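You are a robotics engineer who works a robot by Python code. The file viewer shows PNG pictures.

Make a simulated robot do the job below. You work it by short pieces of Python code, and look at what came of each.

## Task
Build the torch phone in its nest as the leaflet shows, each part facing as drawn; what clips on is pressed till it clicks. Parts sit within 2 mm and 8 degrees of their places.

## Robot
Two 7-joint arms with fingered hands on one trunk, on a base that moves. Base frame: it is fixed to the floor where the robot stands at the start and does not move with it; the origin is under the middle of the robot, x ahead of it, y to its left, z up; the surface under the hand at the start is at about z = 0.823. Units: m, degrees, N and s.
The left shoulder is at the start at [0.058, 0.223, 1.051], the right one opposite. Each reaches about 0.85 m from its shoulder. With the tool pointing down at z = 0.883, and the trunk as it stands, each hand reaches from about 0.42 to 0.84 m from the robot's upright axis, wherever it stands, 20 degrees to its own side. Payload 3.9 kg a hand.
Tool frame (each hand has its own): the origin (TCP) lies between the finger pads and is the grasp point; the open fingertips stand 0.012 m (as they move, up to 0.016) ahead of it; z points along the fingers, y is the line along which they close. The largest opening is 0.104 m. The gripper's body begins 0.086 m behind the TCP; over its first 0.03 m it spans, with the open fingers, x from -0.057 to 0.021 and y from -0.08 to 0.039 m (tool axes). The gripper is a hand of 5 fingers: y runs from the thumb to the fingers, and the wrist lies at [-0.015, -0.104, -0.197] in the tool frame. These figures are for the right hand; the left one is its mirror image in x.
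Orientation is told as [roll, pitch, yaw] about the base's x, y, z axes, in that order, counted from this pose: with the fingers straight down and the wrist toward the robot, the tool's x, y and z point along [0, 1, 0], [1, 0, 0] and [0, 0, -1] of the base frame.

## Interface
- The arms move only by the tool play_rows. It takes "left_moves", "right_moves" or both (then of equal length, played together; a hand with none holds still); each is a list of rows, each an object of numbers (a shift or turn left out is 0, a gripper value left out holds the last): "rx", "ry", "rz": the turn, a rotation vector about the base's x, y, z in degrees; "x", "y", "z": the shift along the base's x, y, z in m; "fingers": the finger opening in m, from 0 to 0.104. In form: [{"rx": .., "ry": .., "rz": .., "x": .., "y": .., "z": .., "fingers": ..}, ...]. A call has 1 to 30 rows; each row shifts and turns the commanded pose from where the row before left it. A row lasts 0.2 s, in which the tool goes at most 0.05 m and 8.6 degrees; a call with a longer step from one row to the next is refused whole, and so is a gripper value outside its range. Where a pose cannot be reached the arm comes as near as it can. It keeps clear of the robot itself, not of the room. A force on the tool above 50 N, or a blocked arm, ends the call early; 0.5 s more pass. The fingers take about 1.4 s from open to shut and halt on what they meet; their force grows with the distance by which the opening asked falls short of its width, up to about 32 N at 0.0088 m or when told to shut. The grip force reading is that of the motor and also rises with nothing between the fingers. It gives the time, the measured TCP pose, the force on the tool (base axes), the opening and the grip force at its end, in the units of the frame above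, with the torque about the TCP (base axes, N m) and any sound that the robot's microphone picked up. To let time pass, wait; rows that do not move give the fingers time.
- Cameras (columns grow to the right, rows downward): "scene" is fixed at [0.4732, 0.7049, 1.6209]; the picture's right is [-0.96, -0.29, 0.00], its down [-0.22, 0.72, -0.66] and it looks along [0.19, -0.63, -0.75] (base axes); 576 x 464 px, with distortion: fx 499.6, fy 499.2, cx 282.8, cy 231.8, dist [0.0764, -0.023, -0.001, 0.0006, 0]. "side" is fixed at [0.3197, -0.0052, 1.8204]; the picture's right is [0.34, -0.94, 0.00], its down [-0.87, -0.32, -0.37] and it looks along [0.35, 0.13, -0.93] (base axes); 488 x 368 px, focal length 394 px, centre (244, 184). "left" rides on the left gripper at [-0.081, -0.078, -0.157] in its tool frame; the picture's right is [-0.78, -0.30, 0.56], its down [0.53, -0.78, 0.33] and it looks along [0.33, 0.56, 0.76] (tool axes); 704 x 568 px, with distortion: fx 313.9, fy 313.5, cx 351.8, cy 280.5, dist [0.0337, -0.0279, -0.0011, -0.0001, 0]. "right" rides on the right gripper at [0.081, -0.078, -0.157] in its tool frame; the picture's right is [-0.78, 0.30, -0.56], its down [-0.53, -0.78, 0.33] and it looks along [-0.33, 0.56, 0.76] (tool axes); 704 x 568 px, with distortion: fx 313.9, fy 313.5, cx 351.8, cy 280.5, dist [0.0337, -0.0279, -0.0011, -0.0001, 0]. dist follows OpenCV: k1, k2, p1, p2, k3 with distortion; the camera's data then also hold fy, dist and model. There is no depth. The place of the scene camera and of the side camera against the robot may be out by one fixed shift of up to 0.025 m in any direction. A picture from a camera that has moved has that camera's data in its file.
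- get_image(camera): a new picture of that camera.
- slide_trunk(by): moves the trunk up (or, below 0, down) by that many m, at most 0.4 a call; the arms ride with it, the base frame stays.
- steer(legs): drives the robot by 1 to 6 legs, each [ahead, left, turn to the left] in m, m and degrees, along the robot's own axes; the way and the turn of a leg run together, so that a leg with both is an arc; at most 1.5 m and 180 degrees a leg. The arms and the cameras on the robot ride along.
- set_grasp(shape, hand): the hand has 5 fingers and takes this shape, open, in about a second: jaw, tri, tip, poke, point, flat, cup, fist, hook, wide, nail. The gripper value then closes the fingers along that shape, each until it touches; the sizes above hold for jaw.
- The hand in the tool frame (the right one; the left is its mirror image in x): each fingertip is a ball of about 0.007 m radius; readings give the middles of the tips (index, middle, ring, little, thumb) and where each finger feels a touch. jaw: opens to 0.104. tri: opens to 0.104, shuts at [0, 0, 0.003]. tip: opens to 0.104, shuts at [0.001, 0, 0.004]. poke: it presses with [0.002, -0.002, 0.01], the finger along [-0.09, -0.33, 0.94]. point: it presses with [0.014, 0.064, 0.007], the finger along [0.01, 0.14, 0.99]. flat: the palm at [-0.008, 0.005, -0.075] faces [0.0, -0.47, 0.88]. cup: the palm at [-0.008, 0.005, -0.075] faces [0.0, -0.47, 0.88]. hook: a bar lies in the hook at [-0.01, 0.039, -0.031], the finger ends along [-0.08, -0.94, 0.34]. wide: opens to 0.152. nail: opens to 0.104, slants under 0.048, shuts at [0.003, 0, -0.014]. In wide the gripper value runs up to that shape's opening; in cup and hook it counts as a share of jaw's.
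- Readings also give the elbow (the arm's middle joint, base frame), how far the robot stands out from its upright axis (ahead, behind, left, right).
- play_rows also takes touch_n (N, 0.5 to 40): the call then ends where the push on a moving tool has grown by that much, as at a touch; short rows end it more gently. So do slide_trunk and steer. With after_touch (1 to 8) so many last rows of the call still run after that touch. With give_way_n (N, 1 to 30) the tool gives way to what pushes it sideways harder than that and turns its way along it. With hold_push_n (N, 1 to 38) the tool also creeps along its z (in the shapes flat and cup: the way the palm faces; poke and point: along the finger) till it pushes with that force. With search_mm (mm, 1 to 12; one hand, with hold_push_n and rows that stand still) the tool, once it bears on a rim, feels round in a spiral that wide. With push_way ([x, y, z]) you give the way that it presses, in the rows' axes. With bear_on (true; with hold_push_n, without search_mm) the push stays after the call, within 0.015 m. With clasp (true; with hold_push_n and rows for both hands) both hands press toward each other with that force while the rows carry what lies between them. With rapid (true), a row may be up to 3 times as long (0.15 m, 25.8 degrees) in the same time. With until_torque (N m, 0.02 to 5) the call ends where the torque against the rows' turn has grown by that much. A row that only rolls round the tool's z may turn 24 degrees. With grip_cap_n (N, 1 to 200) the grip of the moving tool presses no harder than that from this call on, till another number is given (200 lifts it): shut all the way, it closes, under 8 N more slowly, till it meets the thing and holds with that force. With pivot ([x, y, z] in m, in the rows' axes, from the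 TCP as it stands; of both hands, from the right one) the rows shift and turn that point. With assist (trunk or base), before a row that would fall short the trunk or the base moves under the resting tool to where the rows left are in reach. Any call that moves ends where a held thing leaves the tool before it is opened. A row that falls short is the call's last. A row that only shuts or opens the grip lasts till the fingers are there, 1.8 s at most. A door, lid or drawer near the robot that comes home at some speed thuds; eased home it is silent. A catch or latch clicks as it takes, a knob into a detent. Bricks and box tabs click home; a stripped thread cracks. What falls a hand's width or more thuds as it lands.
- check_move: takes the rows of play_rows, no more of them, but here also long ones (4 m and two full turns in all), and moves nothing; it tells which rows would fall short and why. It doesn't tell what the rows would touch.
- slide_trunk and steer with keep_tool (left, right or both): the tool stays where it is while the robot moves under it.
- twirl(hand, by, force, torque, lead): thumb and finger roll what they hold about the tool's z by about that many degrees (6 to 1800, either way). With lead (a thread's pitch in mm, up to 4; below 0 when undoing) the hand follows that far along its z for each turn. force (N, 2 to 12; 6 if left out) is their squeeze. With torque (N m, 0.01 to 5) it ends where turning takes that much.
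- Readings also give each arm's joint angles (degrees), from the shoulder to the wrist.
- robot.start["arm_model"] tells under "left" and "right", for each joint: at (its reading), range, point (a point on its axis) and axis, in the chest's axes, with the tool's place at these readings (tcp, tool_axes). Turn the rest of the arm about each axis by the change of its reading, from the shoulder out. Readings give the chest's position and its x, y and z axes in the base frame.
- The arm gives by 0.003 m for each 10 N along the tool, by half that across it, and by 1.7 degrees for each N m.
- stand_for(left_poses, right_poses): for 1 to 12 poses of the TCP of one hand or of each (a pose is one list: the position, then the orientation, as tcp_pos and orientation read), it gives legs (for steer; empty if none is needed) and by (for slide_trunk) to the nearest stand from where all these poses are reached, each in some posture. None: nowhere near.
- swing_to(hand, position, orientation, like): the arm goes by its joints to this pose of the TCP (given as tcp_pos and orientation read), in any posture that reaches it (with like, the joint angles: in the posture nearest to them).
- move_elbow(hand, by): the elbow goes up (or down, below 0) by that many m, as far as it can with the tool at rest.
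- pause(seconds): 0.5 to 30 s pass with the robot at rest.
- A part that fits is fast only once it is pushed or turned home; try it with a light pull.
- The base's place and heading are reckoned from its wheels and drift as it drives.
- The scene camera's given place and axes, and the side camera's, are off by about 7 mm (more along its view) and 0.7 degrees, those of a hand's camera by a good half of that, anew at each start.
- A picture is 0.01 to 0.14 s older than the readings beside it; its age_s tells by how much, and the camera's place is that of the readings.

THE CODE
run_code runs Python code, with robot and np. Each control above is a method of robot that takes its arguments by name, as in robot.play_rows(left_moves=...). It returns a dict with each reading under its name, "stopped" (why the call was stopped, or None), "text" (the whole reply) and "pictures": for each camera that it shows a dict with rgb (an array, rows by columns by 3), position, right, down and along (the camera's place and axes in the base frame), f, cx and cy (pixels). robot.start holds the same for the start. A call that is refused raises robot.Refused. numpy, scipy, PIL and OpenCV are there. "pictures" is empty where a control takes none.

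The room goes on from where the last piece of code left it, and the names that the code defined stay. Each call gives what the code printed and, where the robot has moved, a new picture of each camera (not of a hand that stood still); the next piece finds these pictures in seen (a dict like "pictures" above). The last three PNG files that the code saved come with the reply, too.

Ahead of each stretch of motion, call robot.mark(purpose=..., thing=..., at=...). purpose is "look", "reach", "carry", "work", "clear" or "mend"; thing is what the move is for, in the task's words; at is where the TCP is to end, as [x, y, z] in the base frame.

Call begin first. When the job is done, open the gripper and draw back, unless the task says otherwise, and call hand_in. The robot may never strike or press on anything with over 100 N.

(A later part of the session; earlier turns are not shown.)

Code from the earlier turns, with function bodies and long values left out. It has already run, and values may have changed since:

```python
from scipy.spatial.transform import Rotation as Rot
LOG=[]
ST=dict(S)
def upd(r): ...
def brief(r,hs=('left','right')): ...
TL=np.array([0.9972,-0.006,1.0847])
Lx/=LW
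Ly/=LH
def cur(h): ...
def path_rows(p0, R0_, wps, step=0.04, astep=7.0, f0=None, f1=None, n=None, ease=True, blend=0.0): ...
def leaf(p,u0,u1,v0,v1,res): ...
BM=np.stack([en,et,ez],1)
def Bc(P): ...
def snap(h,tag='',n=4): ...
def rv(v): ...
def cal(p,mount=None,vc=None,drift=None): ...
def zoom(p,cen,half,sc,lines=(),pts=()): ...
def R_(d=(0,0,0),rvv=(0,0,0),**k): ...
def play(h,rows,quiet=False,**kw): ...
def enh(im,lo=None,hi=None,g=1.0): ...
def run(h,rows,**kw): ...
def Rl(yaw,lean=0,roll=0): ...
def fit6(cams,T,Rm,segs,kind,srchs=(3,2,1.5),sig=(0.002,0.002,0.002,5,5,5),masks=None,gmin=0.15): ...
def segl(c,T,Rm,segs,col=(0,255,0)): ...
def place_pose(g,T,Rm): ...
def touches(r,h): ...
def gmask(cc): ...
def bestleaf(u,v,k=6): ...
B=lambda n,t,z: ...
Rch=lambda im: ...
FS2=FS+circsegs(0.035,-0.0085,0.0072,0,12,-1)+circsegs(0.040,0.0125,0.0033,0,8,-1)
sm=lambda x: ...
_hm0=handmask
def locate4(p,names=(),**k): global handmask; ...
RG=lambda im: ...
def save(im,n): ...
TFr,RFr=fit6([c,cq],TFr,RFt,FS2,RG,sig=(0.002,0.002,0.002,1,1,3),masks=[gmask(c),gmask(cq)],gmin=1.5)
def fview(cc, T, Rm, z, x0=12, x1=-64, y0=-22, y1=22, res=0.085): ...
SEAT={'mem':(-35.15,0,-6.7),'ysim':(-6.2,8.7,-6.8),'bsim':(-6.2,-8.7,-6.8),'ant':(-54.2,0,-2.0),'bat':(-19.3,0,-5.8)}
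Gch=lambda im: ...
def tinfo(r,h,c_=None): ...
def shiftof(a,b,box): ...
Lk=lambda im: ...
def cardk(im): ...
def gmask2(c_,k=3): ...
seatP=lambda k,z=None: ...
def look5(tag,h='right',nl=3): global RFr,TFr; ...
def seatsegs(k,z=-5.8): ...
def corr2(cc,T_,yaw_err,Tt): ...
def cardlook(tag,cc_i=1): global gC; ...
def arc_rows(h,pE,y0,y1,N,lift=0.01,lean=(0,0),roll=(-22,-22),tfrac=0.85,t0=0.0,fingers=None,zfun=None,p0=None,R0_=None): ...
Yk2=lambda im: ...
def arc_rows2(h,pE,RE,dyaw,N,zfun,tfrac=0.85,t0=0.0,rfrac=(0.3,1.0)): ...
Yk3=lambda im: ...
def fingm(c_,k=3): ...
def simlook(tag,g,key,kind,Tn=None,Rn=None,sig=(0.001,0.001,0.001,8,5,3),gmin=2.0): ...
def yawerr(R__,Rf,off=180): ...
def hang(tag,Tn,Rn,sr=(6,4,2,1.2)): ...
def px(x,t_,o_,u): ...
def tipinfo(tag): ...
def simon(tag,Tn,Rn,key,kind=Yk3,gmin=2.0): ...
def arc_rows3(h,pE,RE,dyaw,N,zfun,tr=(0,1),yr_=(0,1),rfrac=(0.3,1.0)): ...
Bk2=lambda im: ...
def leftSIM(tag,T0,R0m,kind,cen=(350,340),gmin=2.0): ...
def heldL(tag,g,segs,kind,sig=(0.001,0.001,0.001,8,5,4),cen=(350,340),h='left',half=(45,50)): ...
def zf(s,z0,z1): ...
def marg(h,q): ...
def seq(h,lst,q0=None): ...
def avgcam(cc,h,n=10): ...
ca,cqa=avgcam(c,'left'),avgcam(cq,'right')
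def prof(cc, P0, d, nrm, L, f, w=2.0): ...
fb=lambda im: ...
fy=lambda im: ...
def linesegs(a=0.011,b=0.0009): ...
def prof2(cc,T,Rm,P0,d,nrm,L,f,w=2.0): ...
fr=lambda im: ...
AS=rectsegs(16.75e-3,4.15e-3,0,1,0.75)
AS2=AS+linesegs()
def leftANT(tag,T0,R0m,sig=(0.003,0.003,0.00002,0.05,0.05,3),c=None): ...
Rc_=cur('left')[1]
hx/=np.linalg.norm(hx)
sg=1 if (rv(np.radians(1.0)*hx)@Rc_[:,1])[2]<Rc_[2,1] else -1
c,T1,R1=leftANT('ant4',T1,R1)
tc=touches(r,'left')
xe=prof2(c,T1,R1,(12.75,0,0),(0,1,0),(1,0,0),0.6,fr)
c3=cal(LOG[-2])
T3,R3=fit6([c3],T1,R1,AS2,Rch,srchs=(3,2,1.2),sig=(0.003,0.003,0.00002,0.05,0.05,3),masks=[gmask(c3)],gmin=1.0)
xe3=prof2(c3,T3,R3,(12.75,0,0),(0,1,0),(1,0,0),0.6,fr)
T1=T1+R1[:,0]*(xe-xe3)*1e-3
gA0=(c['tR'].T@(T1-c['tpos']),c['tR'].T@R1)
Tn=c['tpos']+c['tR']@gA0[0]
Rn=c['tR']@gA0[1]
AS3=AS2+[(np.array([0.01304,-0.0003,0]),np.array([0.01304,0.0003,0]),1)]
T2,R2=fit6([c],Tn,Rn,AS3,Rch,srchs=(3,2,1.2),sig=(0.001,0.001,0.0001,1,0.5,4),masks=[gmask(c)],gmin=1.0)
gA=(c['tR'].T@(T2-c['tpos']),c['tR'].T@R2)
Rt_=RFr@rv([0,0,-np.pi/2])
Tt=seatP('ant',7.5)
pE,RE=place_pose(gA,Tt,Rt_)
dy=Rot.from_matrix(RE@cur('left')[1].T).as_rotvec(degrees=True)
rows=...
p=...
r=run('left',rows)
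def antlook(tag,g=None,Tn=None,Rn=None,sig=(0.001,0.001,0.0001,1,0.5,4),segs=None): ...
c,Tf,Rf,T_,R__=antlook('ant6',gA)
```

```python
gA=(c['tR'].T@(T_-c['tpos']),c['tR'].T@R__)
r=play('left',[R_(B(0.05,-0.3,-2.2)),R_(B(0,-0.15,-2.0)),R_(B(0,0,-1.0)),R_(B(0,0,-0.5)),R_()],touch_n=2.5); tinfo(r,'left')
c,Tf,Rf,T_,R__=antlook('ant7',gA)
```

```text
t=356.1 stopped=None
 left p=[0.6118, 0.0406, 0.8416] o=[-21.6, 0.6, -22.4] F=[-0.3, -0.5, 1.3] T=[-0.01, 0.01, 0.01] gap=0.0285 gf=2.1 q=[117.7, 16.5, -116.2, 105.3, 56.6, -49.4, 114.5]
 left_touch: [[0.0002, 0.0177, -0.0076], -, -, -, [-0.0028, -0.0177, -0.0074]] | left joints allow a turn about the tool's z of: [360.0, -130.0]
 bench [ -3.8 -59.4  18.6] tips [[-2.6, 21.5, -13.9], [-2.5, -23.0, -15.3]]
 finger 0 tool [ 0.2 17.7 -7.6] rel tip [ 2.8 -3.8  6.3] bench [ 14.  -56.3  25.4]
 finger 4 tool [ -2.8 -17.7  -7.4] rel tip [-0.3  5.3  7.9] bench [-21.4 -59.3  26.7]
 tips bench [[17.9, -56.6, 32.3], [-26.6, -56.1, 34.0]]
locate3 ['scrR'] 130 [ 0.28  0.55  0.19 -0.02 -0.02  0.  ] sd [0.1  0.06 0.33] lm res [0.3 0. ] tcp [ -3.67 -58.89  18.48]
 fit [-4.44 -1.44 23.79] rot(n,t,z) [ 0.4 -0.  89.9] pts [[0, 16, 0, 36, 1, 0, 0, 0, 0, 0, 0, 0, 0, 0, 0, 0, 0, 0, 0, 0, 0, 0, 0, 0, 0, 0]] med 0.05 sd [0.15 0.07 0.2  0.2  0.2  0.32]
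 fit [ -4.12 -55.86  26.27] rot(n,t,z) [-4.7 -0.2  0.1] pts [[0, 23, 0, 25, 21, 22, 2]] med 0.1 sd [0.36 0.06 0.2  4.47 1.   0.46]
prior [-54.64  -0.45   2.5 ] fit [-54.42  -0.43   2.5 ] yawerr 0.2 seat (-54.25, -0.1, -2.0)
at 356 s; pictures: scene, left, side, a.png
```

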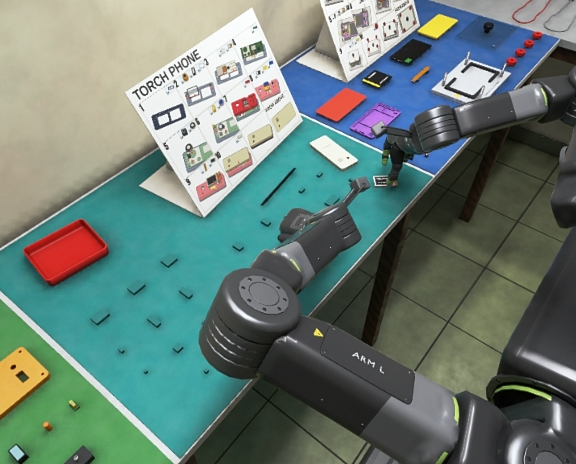

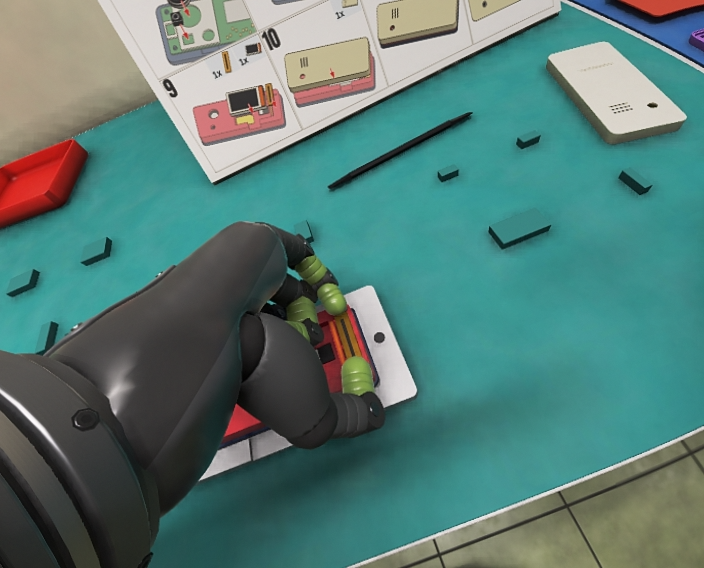

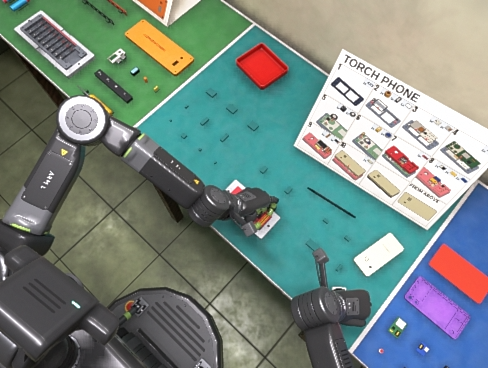

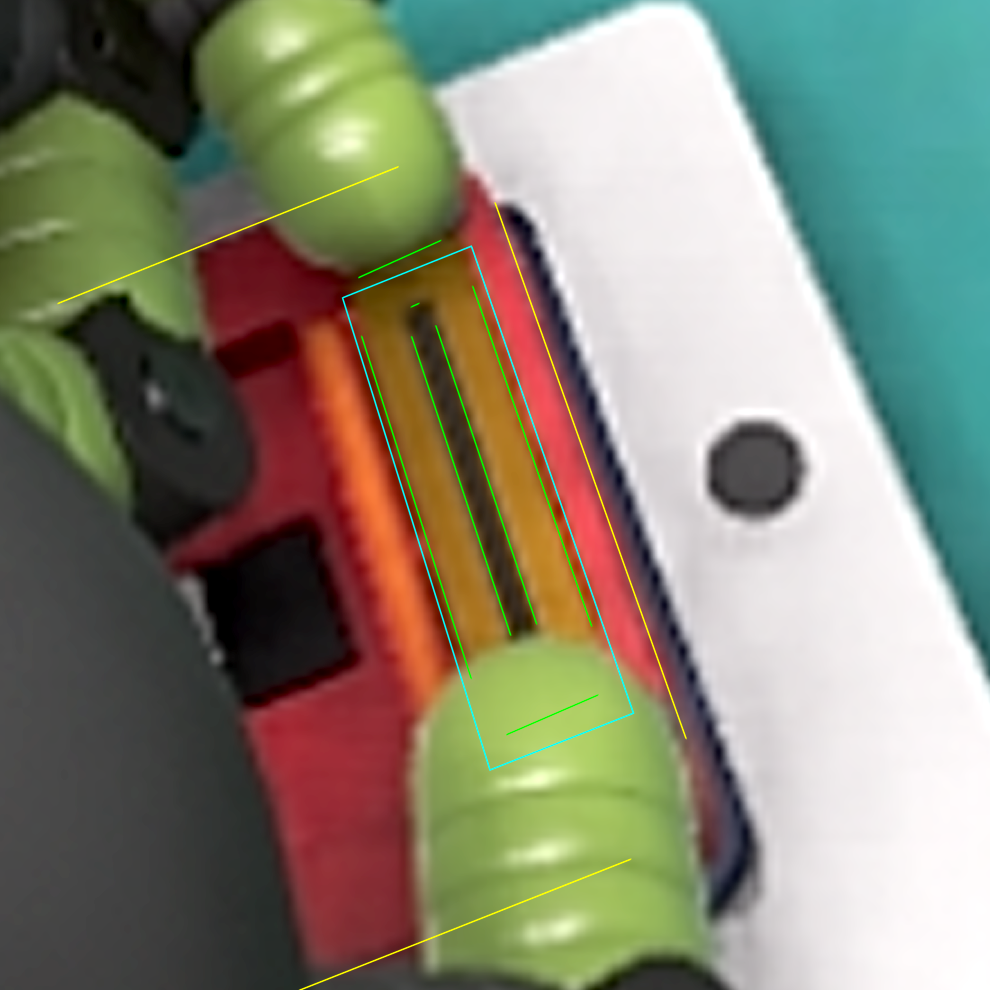

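```python
r=play('left',[R_(fingers=0.035),R_(),R_()]); tinfo(r,'left')
c,Tf,Rf,T_,R__=antlook('ant8',Tn=Tf+Rf@np.array([-54.3,-0.2,0])*1e-3,Rn=Rf@rv([0,0,-np.pi/2]),sig=(0.001,0.001,0.0001,1,0.5,4))
save(enh(fview(c,Tf,Rf,0,x0=-35,x1=-66,y0=-28,y1=28,res=0.05),g=0.7),'b.png')
```

```text
t=357.5 stopped=None
 left p=[0.6119, 0.0406, 0.8416] o=[-21.6, 0.6, -22.4] F=[0.6, -0.7, 0.5] T=[0.03, -0.04, -0.01] gap=0.0358 gf=0.1 q=[117.7, 16.5, -116.2, 105.3, 56.6, -49.4, 114.5]
 left_touch: [[0.0025, 0.0205, -0.008], -, -, -, -] | left joints allow a turn about the tool's z of: [360.0, -130.0]
 bench [ -3.7 -59.3  18.6] tips [[-2.2, 24.7, -14.2], [-1.7, -25.9, -14.7]]
 finger 0 tool [ 2.5 20.5 -8. ] rel tip [ 4.7 -4.2  6.2] bench [ 16.9 -54.   24.9]
 tips bench [[21.2, -56.1, 32.4], [-29.4, -55.5, 33.2]]
locate3 ['scrR'] 130 [ 0.25  0.51  0.21 -0.02 -0.02  0.01] sd [0.1  0.06 0.33] lm res [0.2 0. ] tcp [ -3.64 -58.89  18.5 ]
 fit [-4.41 -1.41 23.78] rot(n,t,z) [ 0.4 -0.  89.9] pts [[0, 16, 0, 39, 3, 0, 0, 0, 0, 0, 0, 0, 0, 0, 0, 0, 0, 0, 0, 0, 0, 0, 0, 0, 0, 0]] med 0.07 sd [0.14 0.07 0.21 0.23 0.21 0.28]
 fit [ -3.94 -55.32  23.77] rot(n,t,z) [-0.1  0.4 -0.6] pts [[6, 25, 0, 26, 23, 23, 2]] med 0.09 sd [0.28 0.05 0.2  1.91 1.01 0.38]
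prior [-54.33  -0.18   0.03] fit [-53.92  -0.61   0.03] yawerr -0.45 seat (-54.25, -0.1, -2.0)
at 358 s; pictures: scene, left, side, a.png, b.png
```

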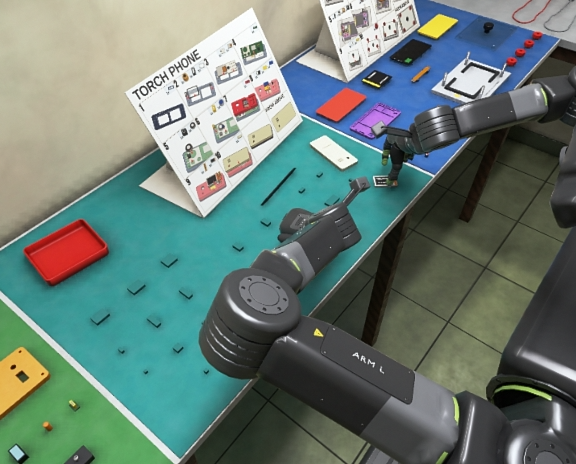

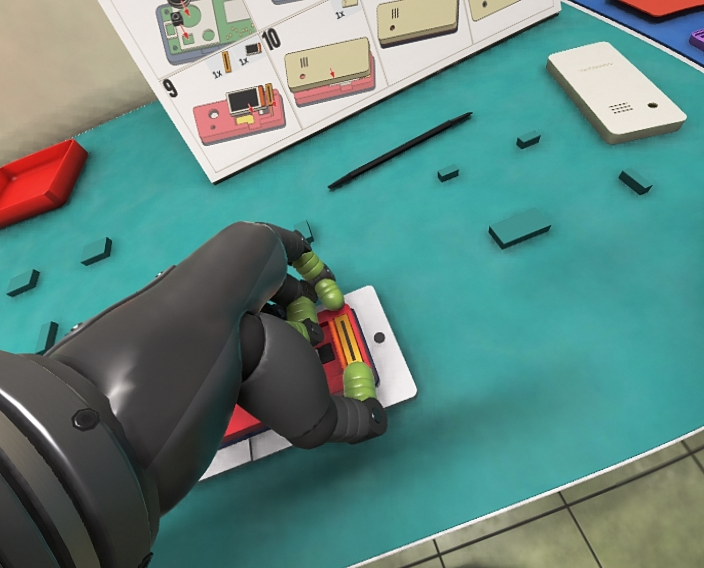

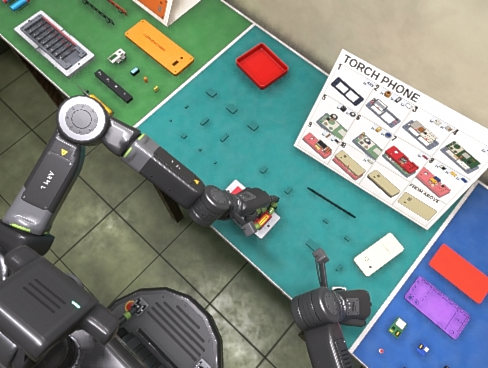

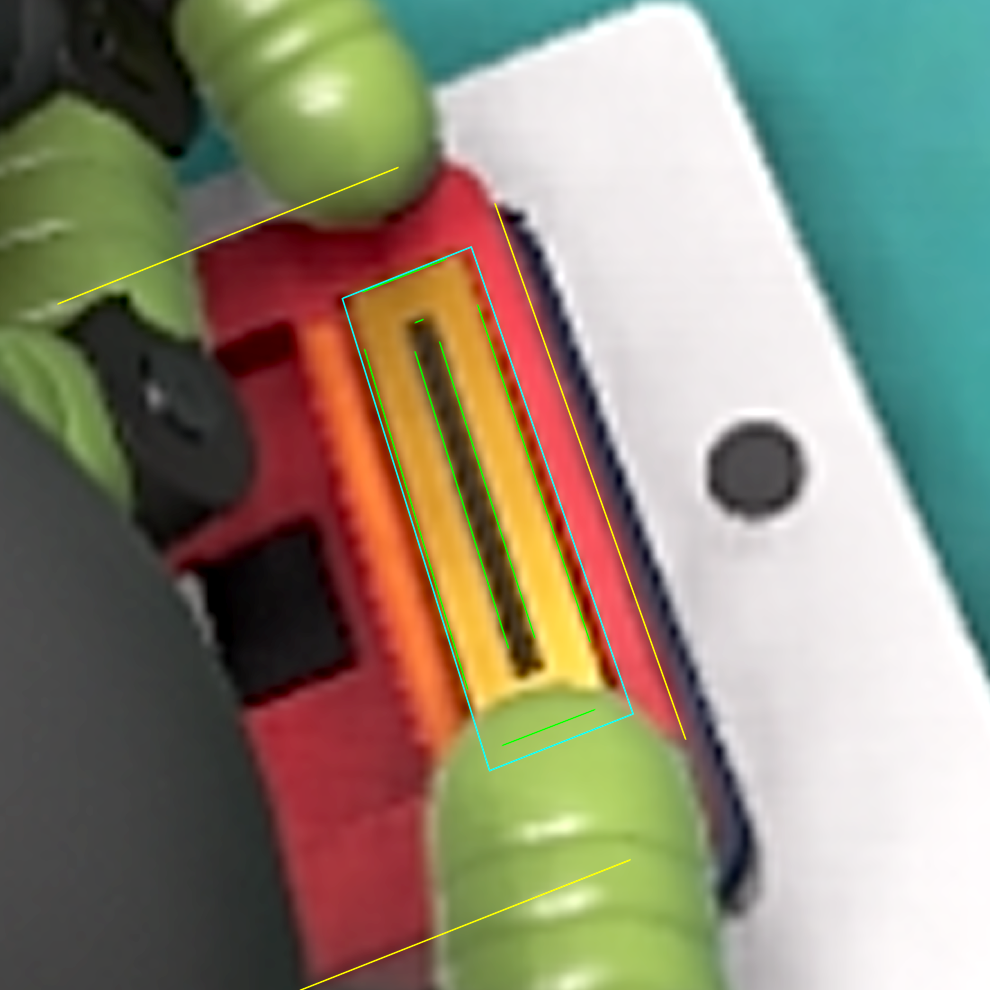

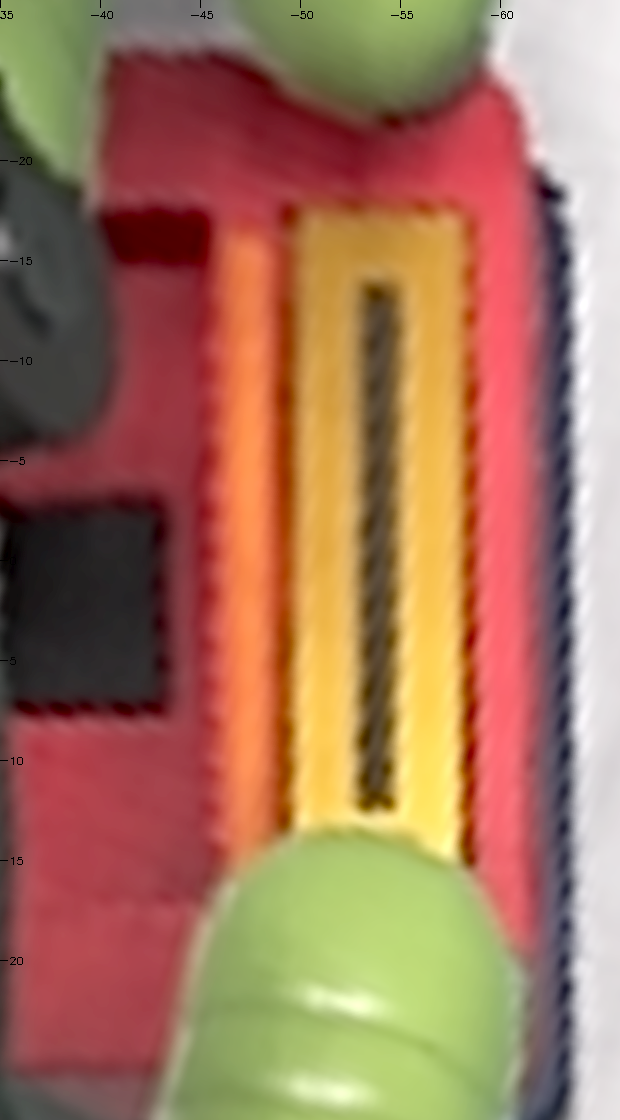

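```python
print('line ends',[round(s*13+prof2(c,T_,R__,(s*13,0,0),(0,1,0),(1,0,0),0.6,fr,w=1.3),2) for s in (1,-1)],'ref',[round(s*13+prof2(c3,T3,R3,(s*13,0,0),(0,1,0),(1,0,0),0.6,fr,w=1.3),2) for s in (1,-1)])
robot.mark(purpose='work',thing='antenna strip: press it home',at=[float(x) for x in cur('left')[0]])
r=play('left',[R_(B(0,0,2.5)),R_(B(0,0,0.5),fingers=0.008),R_(),R_()],quiet=True); print(r['left_finger_gap'],r['left_fingertips'])
r=play('left',[R_([0,0,-0.0012])]+[R_([0,0,-0.0007]) for _ in range(7)],touch_n=5); tinfo(r,'left'); print(r.get('heard'))
c,Tf,Rf,T_,R__=antlook('ant9',Tn=T_,Rn=R__)
tc=touches(r,'left')
for i in range(5):
    if tc[i]: print(i,(Rf.T@(c['tpos']+c['tR']@np.array(tc[i])-Tf)*1000).round(1))
```

```text
line ends [13.25, -12.96] ref [13.01, -12.65]
0.0094 [[-0.0023, 0.0103, -0.0145], [0.0093, -0.0039, -0.047], [0.0252, -0.0066, -0.0549], [0.0363, -0.0084, -0.0616], [-0.0032, -0.0122, -0.0143]]
t=361.9 stopped=stopped in row 8 (left hand): the force on the tool changed by as much as was asked; the commanded pose now lies on the row's line, as far along as the tool got
 left p=[0.6113, 0.0402, 0.8407] o=[-21.6, 0.6, -22.4] F=[-0.3, -0.1, 2.4] T=[0.0, -0.02, -0.02] gap=0.0081 gf=0.0 q=[117.5, 16.6, -115.9, 105.0, 56.7, -49.5, 114.2]
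 left_touch: [[0.0022, 0.0141, -0.008], -, -, -, [0.0022, -0.006, -0.0066]] | left joints allow a turn about the tool's z of: [250.0, -130.0] | heard: snap | stopped in row 8 (left hand): the force on the tool changed by as much as was asked; the commanded pose now lies on the row's line, as far along as the tool got
 bench [ -4.1 -59.9  17.7] tips [[-3.0, 11.2, -13.4], [-2.1, -11.7, -14.8]]
 finger 0 tool [ 2.2 14.1 -8. ] rel tip [5.2 2.9 5.4] bench [ 10.1 -54.9  24.2]
 finger 4 tool [ 2.2 -6.  -6.6] rel tip [4.3 5.7 8.2] bench [-10.  -55.5  23.1]
 tips bench [[7.3, -57.8, 31.1], [-15.6, -56.4, 32.4]]
snap
locate3 ['scrR'] 138 [ 0.45  0.48  0.41 -0.03 -0.02  0.03] sd [0.09 0.06 0.33] lm res [0.3 0. ] tcp [ -2.96 -59.15  18.27]
 fit [-4.24 -1.48 23.8 ] rot(n,t,z) [ 0.4 -0.  90.1] pts [[0, 17, 0, 12, 0, 0, 0, 0, 0, 0, 0, 0, 0, 0, 0, 0, 0, 0, 0, 0, 0, 0, 0, 0, 0, 0]] med 0.04 sd [0.2  0.11 0.2  0.2  0.2  0.52]
 fit [ -3.95 -55.3   23.77] rot(n,t,z) [-0.2  0.4 -0.6] pts [[0, 6, 0, 5, 4, 5, 0]] med 0.15 sd [2.   0.34 0.2  2.02 1.   3.62]
prior [-53.85  -0.22  -0.02] fit [-53.82  -0.22  -0.02] yawerr -0.68 seat (-54.25, -0.1, -2.0)
0 [-52.7 -15.4   1.1]
4 [-53.2   4.7  -0.2]
at 362 s; pictures: scene, left, side, a.png
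```

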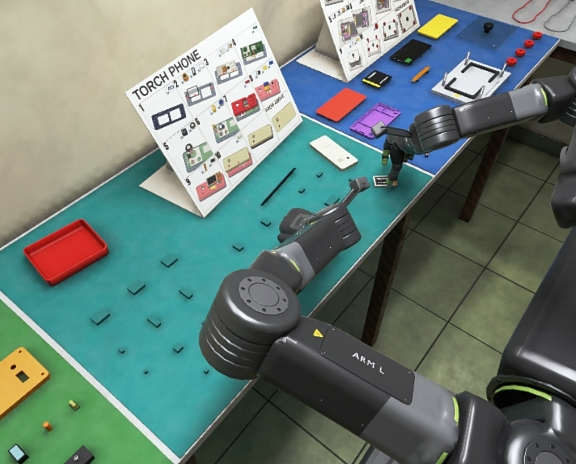

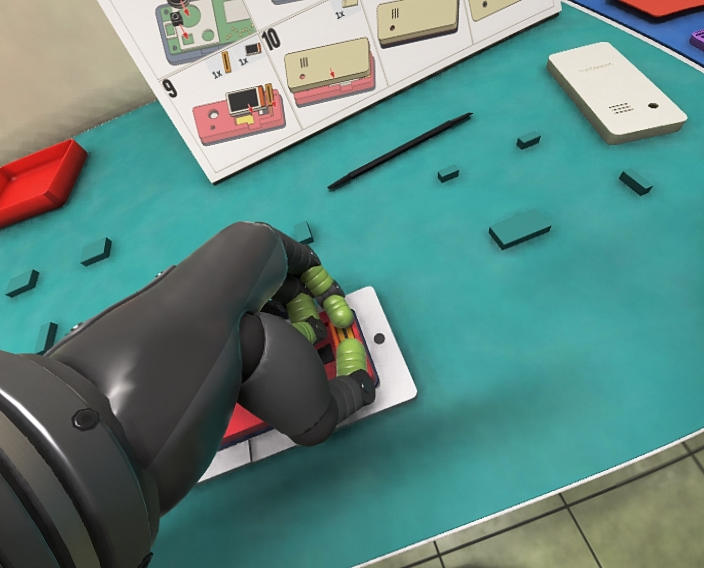

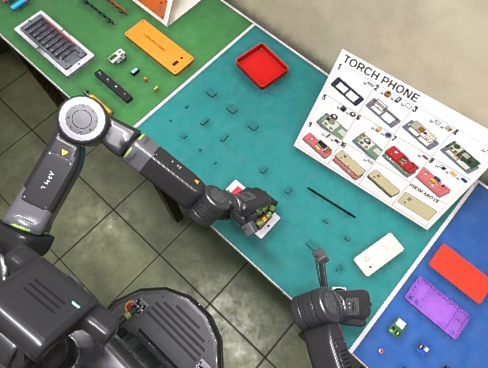

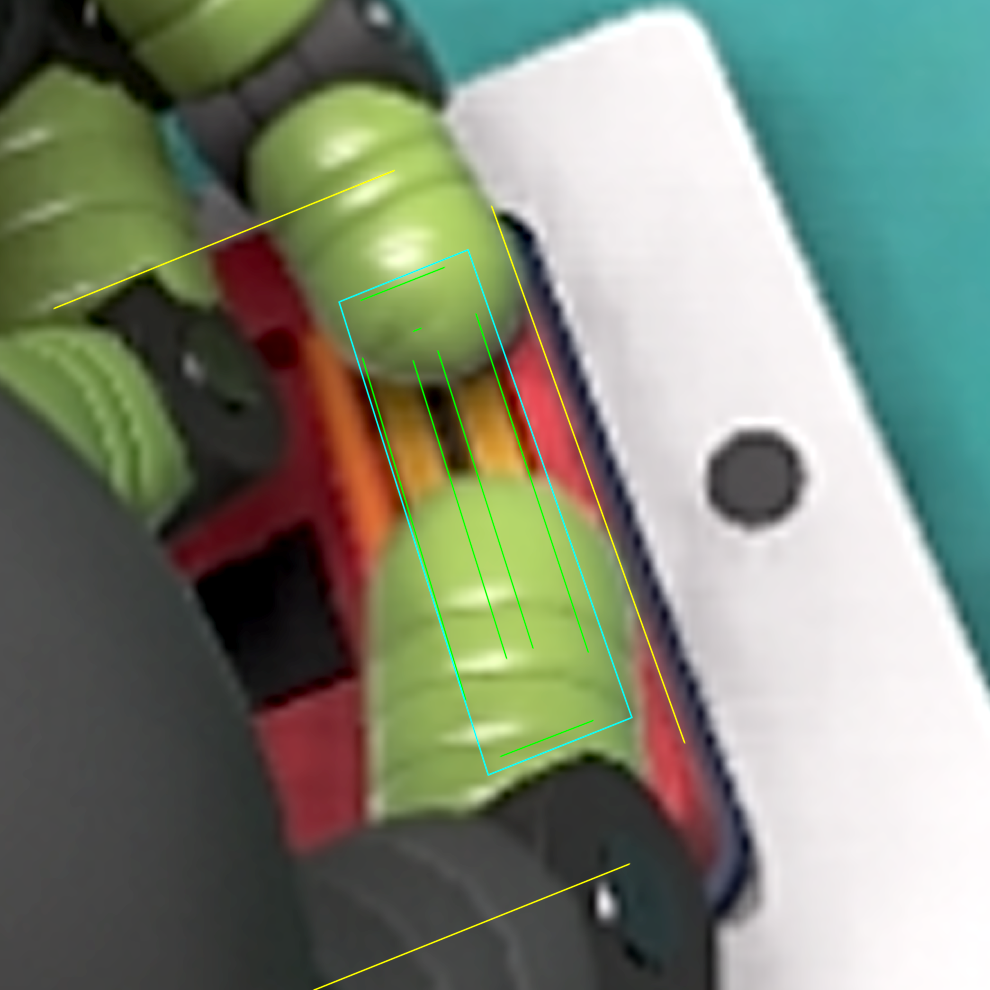

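```python
print(TL,Lx,Ly)
ps_=robot.get_image(camera='side')['pictures']['side']
# whole leaflet from the best logged view
bl=bestleaf(0.2,0.15,k=5); print([(b[0],b[1],b[2]) for b in bl])
save(leaf(cqa,-0.01,0.43,-0.01,0.32,0.0003),'a.png')
```

```text
[ 0.9972 -0.006   1.0847] [-0.2772 -0.9608 -0.0045] [-0.4651  0.1383 -0.8744]
[(np.float64(1.37), 88, 'brd0'), (np.float64(1.25), 110, 'cam1r'), (np.float64(1.25), 114, 'cam4r'), (np.float64(1.25), 115, 'cam4r2'), (np.float64(1.25), 118, 'cam5r')]
at 362 s; pictures: a.png
```

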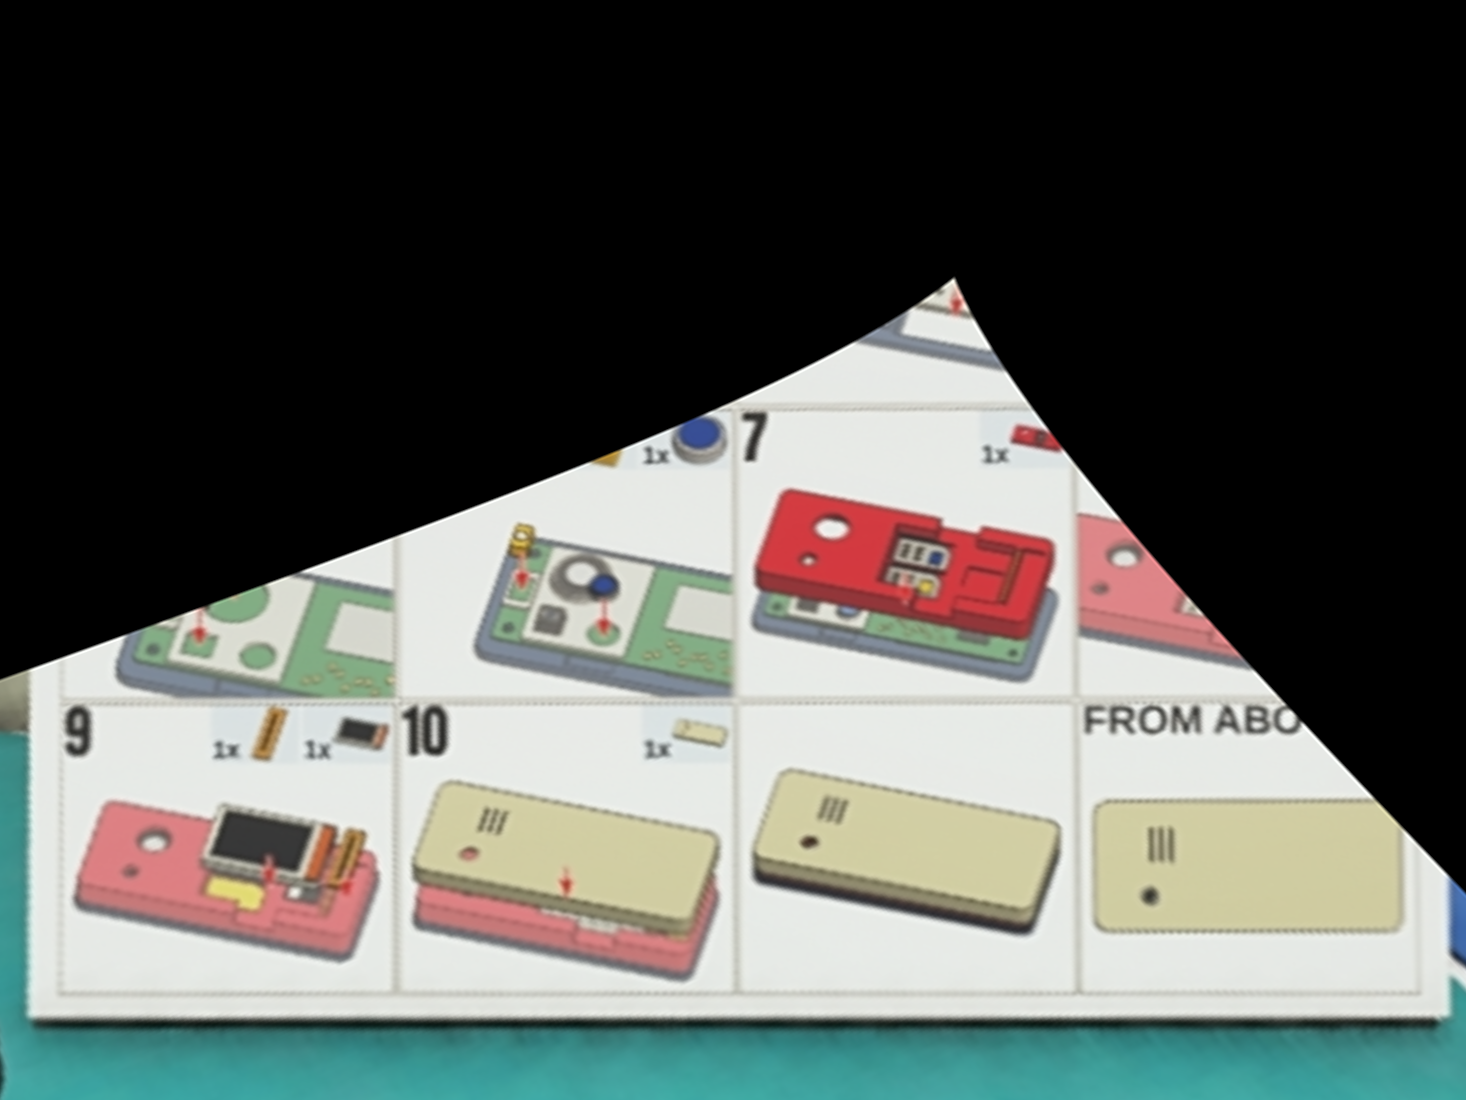

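```python
Rp=Rl(0,0,-10); PK=np.array([-0.002,-0.002,0.010])
Pm=seatP('mem',-5.6); Ph=Pm+[0,0,0.020]-Rp@PK; print(Bc(Ph)*1000)
robot.mark(purpose='reach',thing='memory card: to press it home',at=[float(x) for x in Pm-Rp@PK])
p,R=cur('left')
rows=[R_([0,0,0.004])]+path_rows(p+[0,0,0.004],R,[(p+(Ph-p)*0.15+[0,0,0.018],R),(Ph,Rp)],step=0.012,astep=4)
r=run('left',rows)
r=upd(robot.set_grasp(shape='poke',hand='left')); brief(r,('left',)); print(r['left_fingertips'])
c,Tf,Rf,T_,R__=antlook('ant10',Tn=T_,Rn=R__)
tp=np.array(ST['left_fingertips']); print([(Rf.T@(c['tpos']+c['tR']@t-Tf)*1000).round(1).tolist() for t in tp])
save(enh(fview(c,Tf,Rf,0,x0=-10,x1=-66,y0=-28,y1=28,res=0.06),g=0.7),'b.png')
```

```text
[ -2.9848 -32.3947  47.6914]
t=363.8 stopped=None
 left p=[0.6231, 0.0655, 0.87] o=[-10.0, 0.5, -22.3] F=[-0.8, 0.5, -1.5] T=[0.0, -0.02, 0.0] gap=0.0086 gf=0.0 q=[124.9, 14.4, -116.8, 104.1, 68.8, -56.6, 103.1]
 left joints allow a turn about the tool's z of: [40.0, -130.0]
 bench [ -2.9 -32.   47. ] tips [[-2.8, 12.5, -12.8], [-2.1, -11.7, -14.8]]
t=365.4 stopped=None
 left p=[0.6228, 0.0654, 0.8701] o=[-10.0, 0.5, -22.3] F=[0.5, -0.4, -0.4] T=[-0.03, 0.01, -0.03] gap=0.0 gf=0.1 q=[124.9, 14.4, -116.8, 104.1, 68.8, -56.6, 103.2]
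[[-0.0024, 0.0068, 0.005], [0.0098, -0.0038, -0.0439], [0.0255, -0.007, -0.0492], [0.038, -0.0096, -0.0557], [-0.0095, 0.0014, -0.0393]]
locate3 ['scrR'] 214 [ 0.4  -0.29 -0.11 -0.03 -0.02  0.01] sd [0.07 0.07 0.16] lm res [0.2 0. ] tcp [ -2.59 -31.94  47.55]
 fit [-4.4  -1.52 23.76] rot(n,t,z) [ 0.4 -0.  89.9] pts [[2, 4, 27, 39, 19, 0, 0, 0, 0, 0, 0, 0, 0, 0, 0, 0, 0, 0, 0, 0, 0, 0, 0, 0, 0, 0]] med 0.04 sd [0.11 0.07 0.2  0.21 0.25 0.12]
 fit [ -4.47 -55.26  23.75] rot(n,t,z) [-1.2  0.7  0.1] pts [[6, 24, 6, 24, 21, 21, 2]] med 0.08 sd [0.15 0.06 0.21 4.37 0.91 0.42]
prior [-53.78  -0.55   0.05] fit [-53.75  -0.03   0.03] yawerr 0.19 seat (-54.25, -0.1, -2.0)
[[-33.6, -8.5, 19.3], [-13.1, 2.2, 65.3], [3.3, 5.5, 67.8], [16.7, 8.2, 72.0], [-32.9, -3.1, 64.2]]
at 365 s; pictures: scene, left, side, a.png, b.png
```

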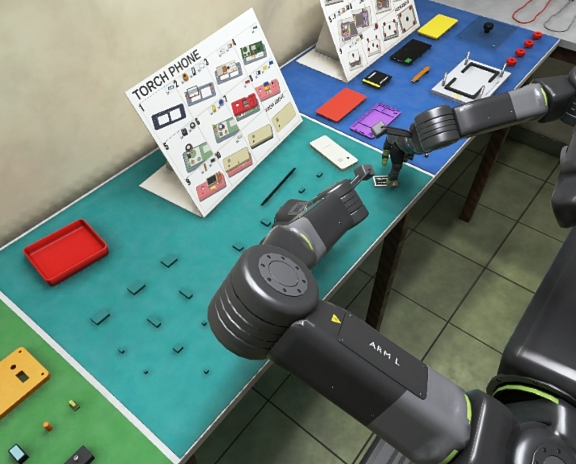

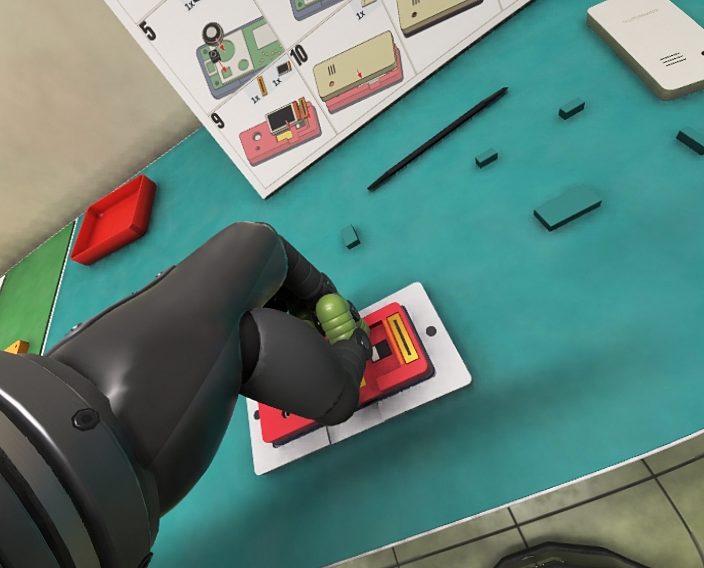

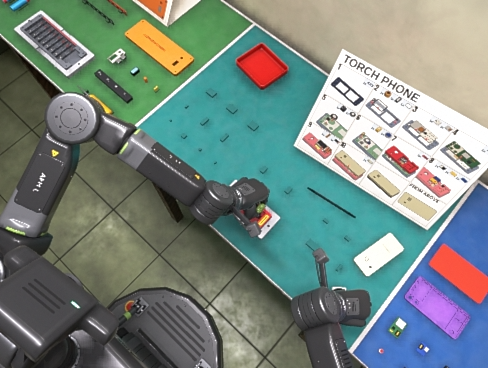

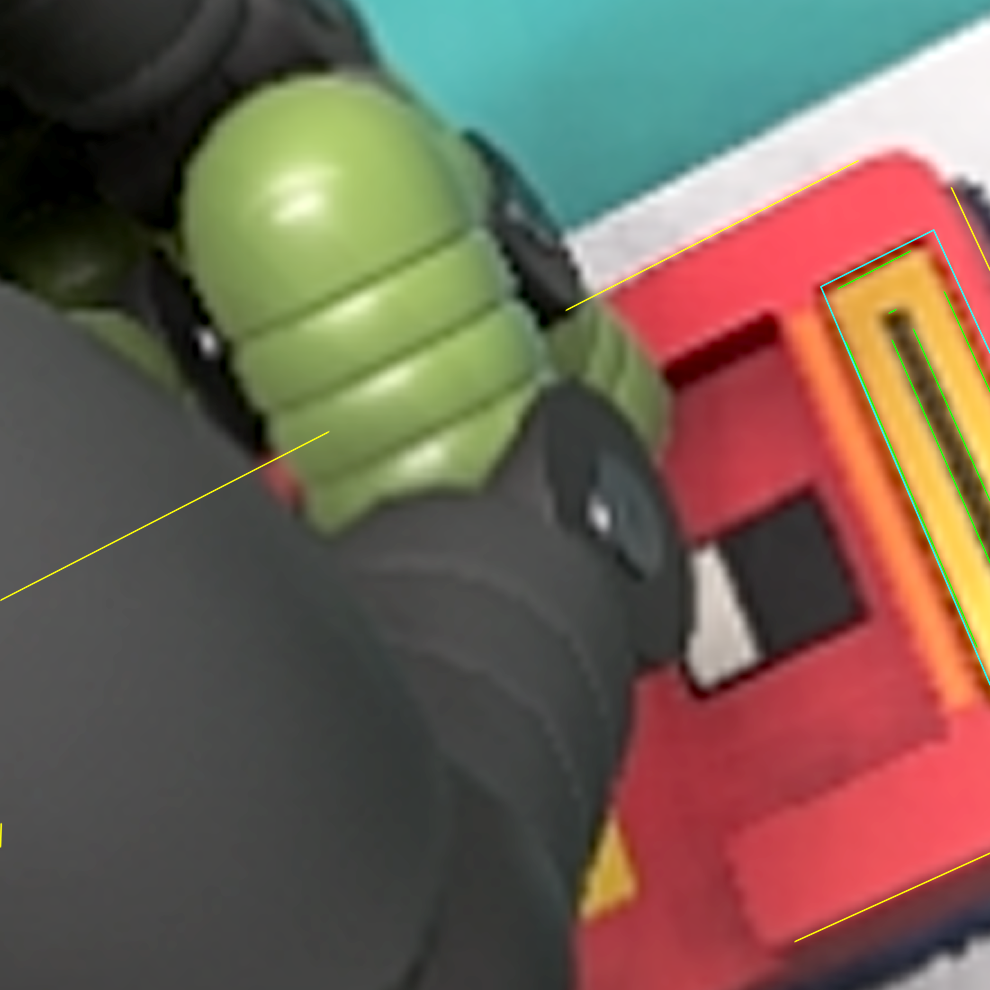

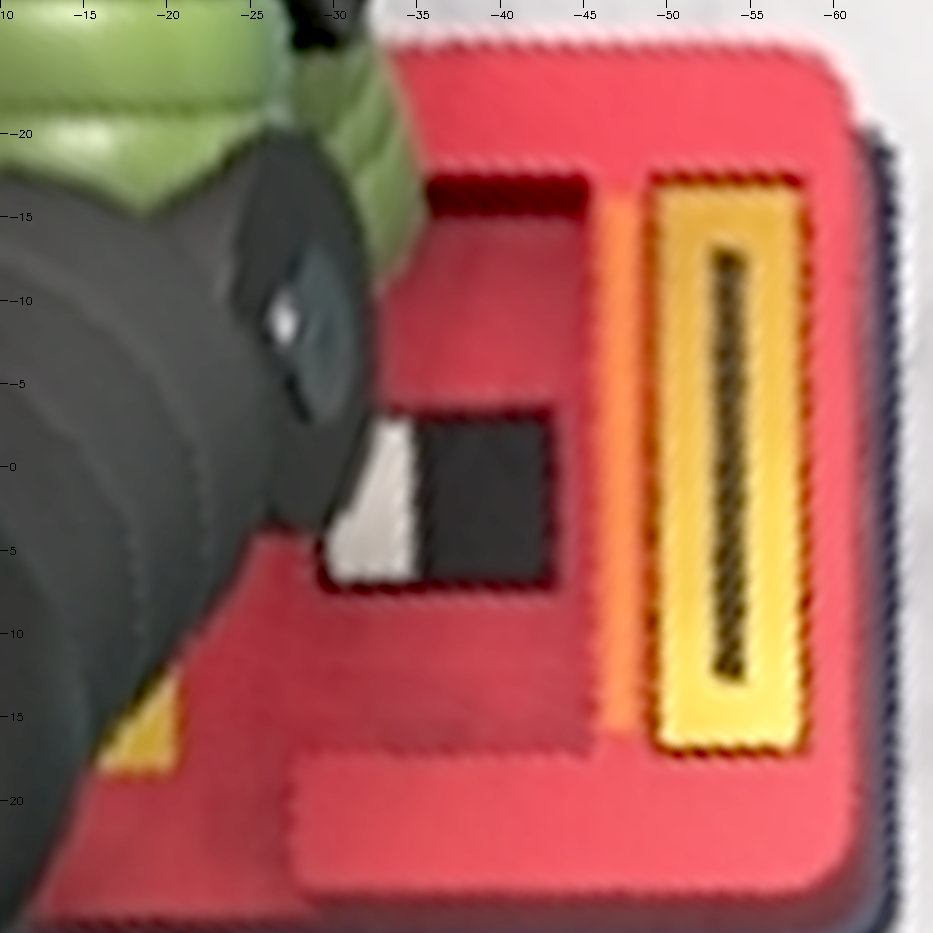

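```python
def tipF(c,Tf,Rf,i=0,h='left'): return Rf.T@(c['tpos']+c['tR']@np.array(ST[h+'_fingertips'][i])-Tf)*1000
t0=tipF(c,Tf,Rf); d=Rf@(np.array([-35.0,0,0])-t0*[1,1,0])*1e-3
robot.mark(purpose='work',thing='memory card: press it home',at=[float(x) for x in cur('left')[0]+d+[0,0,-0.018]])
r=play('left',[R_(d*0.55+[0,0,-0.004]),R_(d*0.45+[0,0,-0.005]),R_([0,0,-0.005])]+[R_([0,0,-0.0012]) for _ in range(9)],touch_n=7); tinfo(r,'left'); print('heard',r.get('heard'))
```

```text
t=368.6 stopped=stopped in row 12 (left hand): the force on the tool changed by as much as was asked; the commanded pose now lies on the row's line, as far along as the tool got
 left p=[0.6154, 0.0676, 0.85] o=[-10.2, 0.3, -22.3] F=[-0.1, 0.3, 0.7] T=[-0.03, 0.01, -0.01] gap=0.0 gf=0.0 q=[122.7, 14.1, -117.4, 105.8, 64.6, -57.1, 106.9]
 left_touch: [[0.002, 0.0012, 0.0093], -, -, -, -] | left joints allow a turn about the tool's z of: [40.0, -120.0] | stopped in row 12 (left hand): the force on the tool changed by as much as was asked; the commanded pose now lies on the row's line, as far along as the tool got
 bench [-10.8 -33.   27. ] tips [[-1.6, -1.1, 2.2], [-6.6, -3.2, -41.5]]
 finger 0 tool [2.  1.2 9.3] rel tip [3.6 2.3 7.1] bench [ -9.6 -32.7  17.5]
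 tips bench [[-11.9, -35.0, 25.1], [-13.8, -32.2, 69.0]]
heard None
at 369 s; pictures: scene, left, side
```

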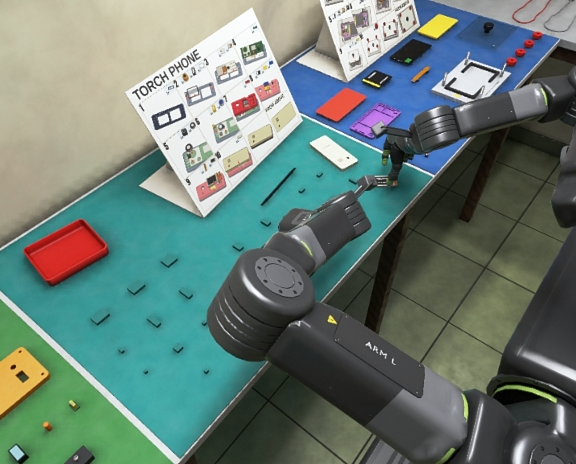

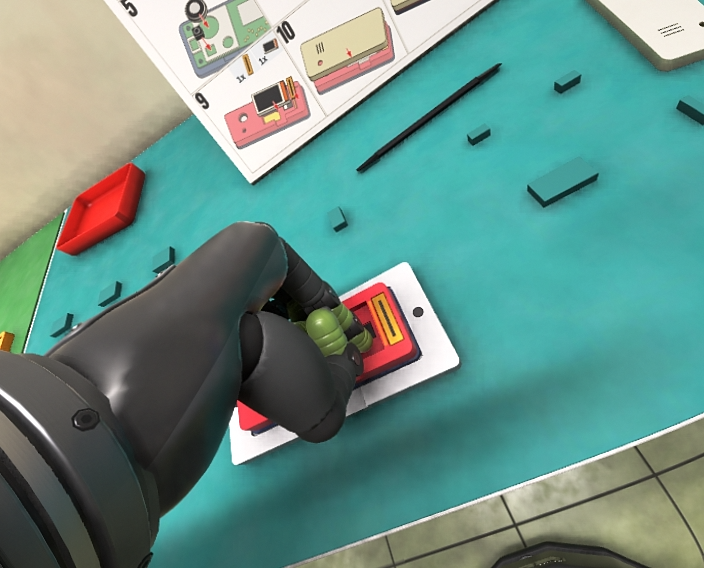

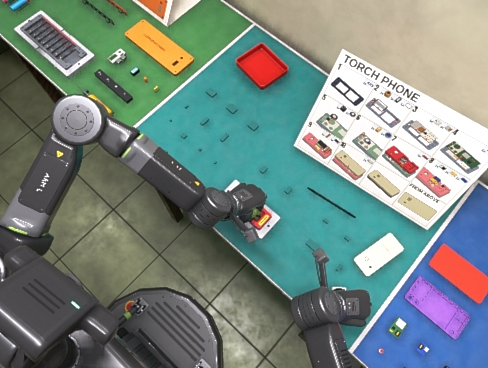

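```python
def locF(tag,h='left'):
    p=snap(h,tag,n=4); c=locate4(p,['scrR'])
    Tf,Rf=fit6([c],TFr,RFr,FS2,RG,sig=(0.0004,0.0004,0.0001,0.1,0.1,0.3),masks=[gmask(c)|_hm0(c)],gmin=1.5)
    return c,Tf,Rf
c,Tf,Rf=locF('mem_p'); t0=tipF(c,Tf,Rf); print('tip',t0.round(1))
d=Rf@(np.array([-35.8,1.0,0])-t0*[1,1,0])*1e-3; print(d*1000)
r=play('left',[R_([0,0,0.003]),R_(d*0.6+[0,0,0.001]),R_(d*0.4)],quiet=True)
r=play('left',[R_([0,0,-0.002])]+[R_([0,0,-0.0012]) for _ in range(7)],touch_n=7); tinfo(r,'left'); print('heard',r.get('heard'))
c,Tf,Rf=locF('mem_p2'); t0=tipF(c,Tf,Rf); tc=touches(r,'left'); print('tip',t0.round(1),[(Rf.T@(c['tpos']+c['tR']@np.array(x)-Tf)*1000).round(1) for x in tc if x])
save(enh(fview(c,Tf,Rf,-5.6,x0=-10,x1=-66,y0=-28,y1=28,res=0.06),g=0.7),'b.png')
```

```text
locate3 ['scrR'] 224 [-0.06 -0.4   0.27  0.07 -0.03 -0.02] sd [0.05 0.05 0.15] lm res [0.4 0.1] tcp [-10.35 -32.66  27.71]
 fit [-4.47 -1.43 23.76] rot(n,t,z) [ 0.5 -0.1 89.9] pts [[0, 2, 29, 40, 24, 0, 0, 0, 0, 0, 0, 0, 0, 0, 0, 0, 0, 0, 0, 0, 0, 0, 0, 0, 0, 0]] med 0.05 sd [0.15 0.07 0.23 0.23 0.27 0.15]
tip [-33.2   6.9   2. ]
[ 4.4754 -4.68   -0.0491]
t=372.0 stopped=stopped in row 8 (left hand): the force on the tool changed by as much as was asked; the commanded pose now lies on the row's line, as far along as the tool got
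 left p=[0.6201, 0.0619, 0.8489] o=[-10.3, 0.1, -22.1] F=[0.6, -0.5, 1.6] T=[-0.03, -0.02, -0.01] gap=0.0 gf=0.1 q=[122.0, 13.8, -117.0, 104.3, 64.6, -57.1, 105.9]
 left_touch: [[0.0003, 0.0012, 0.0088], -, -, -, -] | left joints allow a turn about the tool's z of: [40.0, -130.0] | stopped in row 8 (left hand): the force on the tool changed by as much as was asked; the commanded pose now lies on the row's line, as far along as the tool got
 bench [ -4.3 -36.5  25.9] tips [[-3.0, -1.8, 1.9], [-6.6, -3.2, -41.5]]
 finger 0 tool [0.3 1.2 8.8] rel tip [3.3 3.  6.9] bench [ -3.1 -37.8  17.2]
 tips bench [[-6.0, -39.8, 24.6], [-7.4, -35.6, 67.9]]
heard None
locate3 ['scrR'] 230 [-0.33  0.14  0.78  0.11 -0.03 -0.02] sd [0.05 0.05 0.15] lm res [0.4 0. ] tcp [ -4.29 -35.31  27.89]
 fit [-4.95 -1.2  23.77] rot(n,t,z) [ 0.4 -0.1 90. ] pts [[9, 14, 27, 41, 18, 0, 0, 0, 0, 0, 0, 0, 0, 0, 0, 0, 0, 0, 0, 0, 0, 0, 0, 0, 0, 0]] med 0.06 sd [0.1  0.08 0.18 0.22 0.24 0.1 ]
tip [-37.4   1.1   2.8] [array([-35.4,  -1.9,  -4.5])]
at 372 s; pictures: scene, left, side, b.png
```

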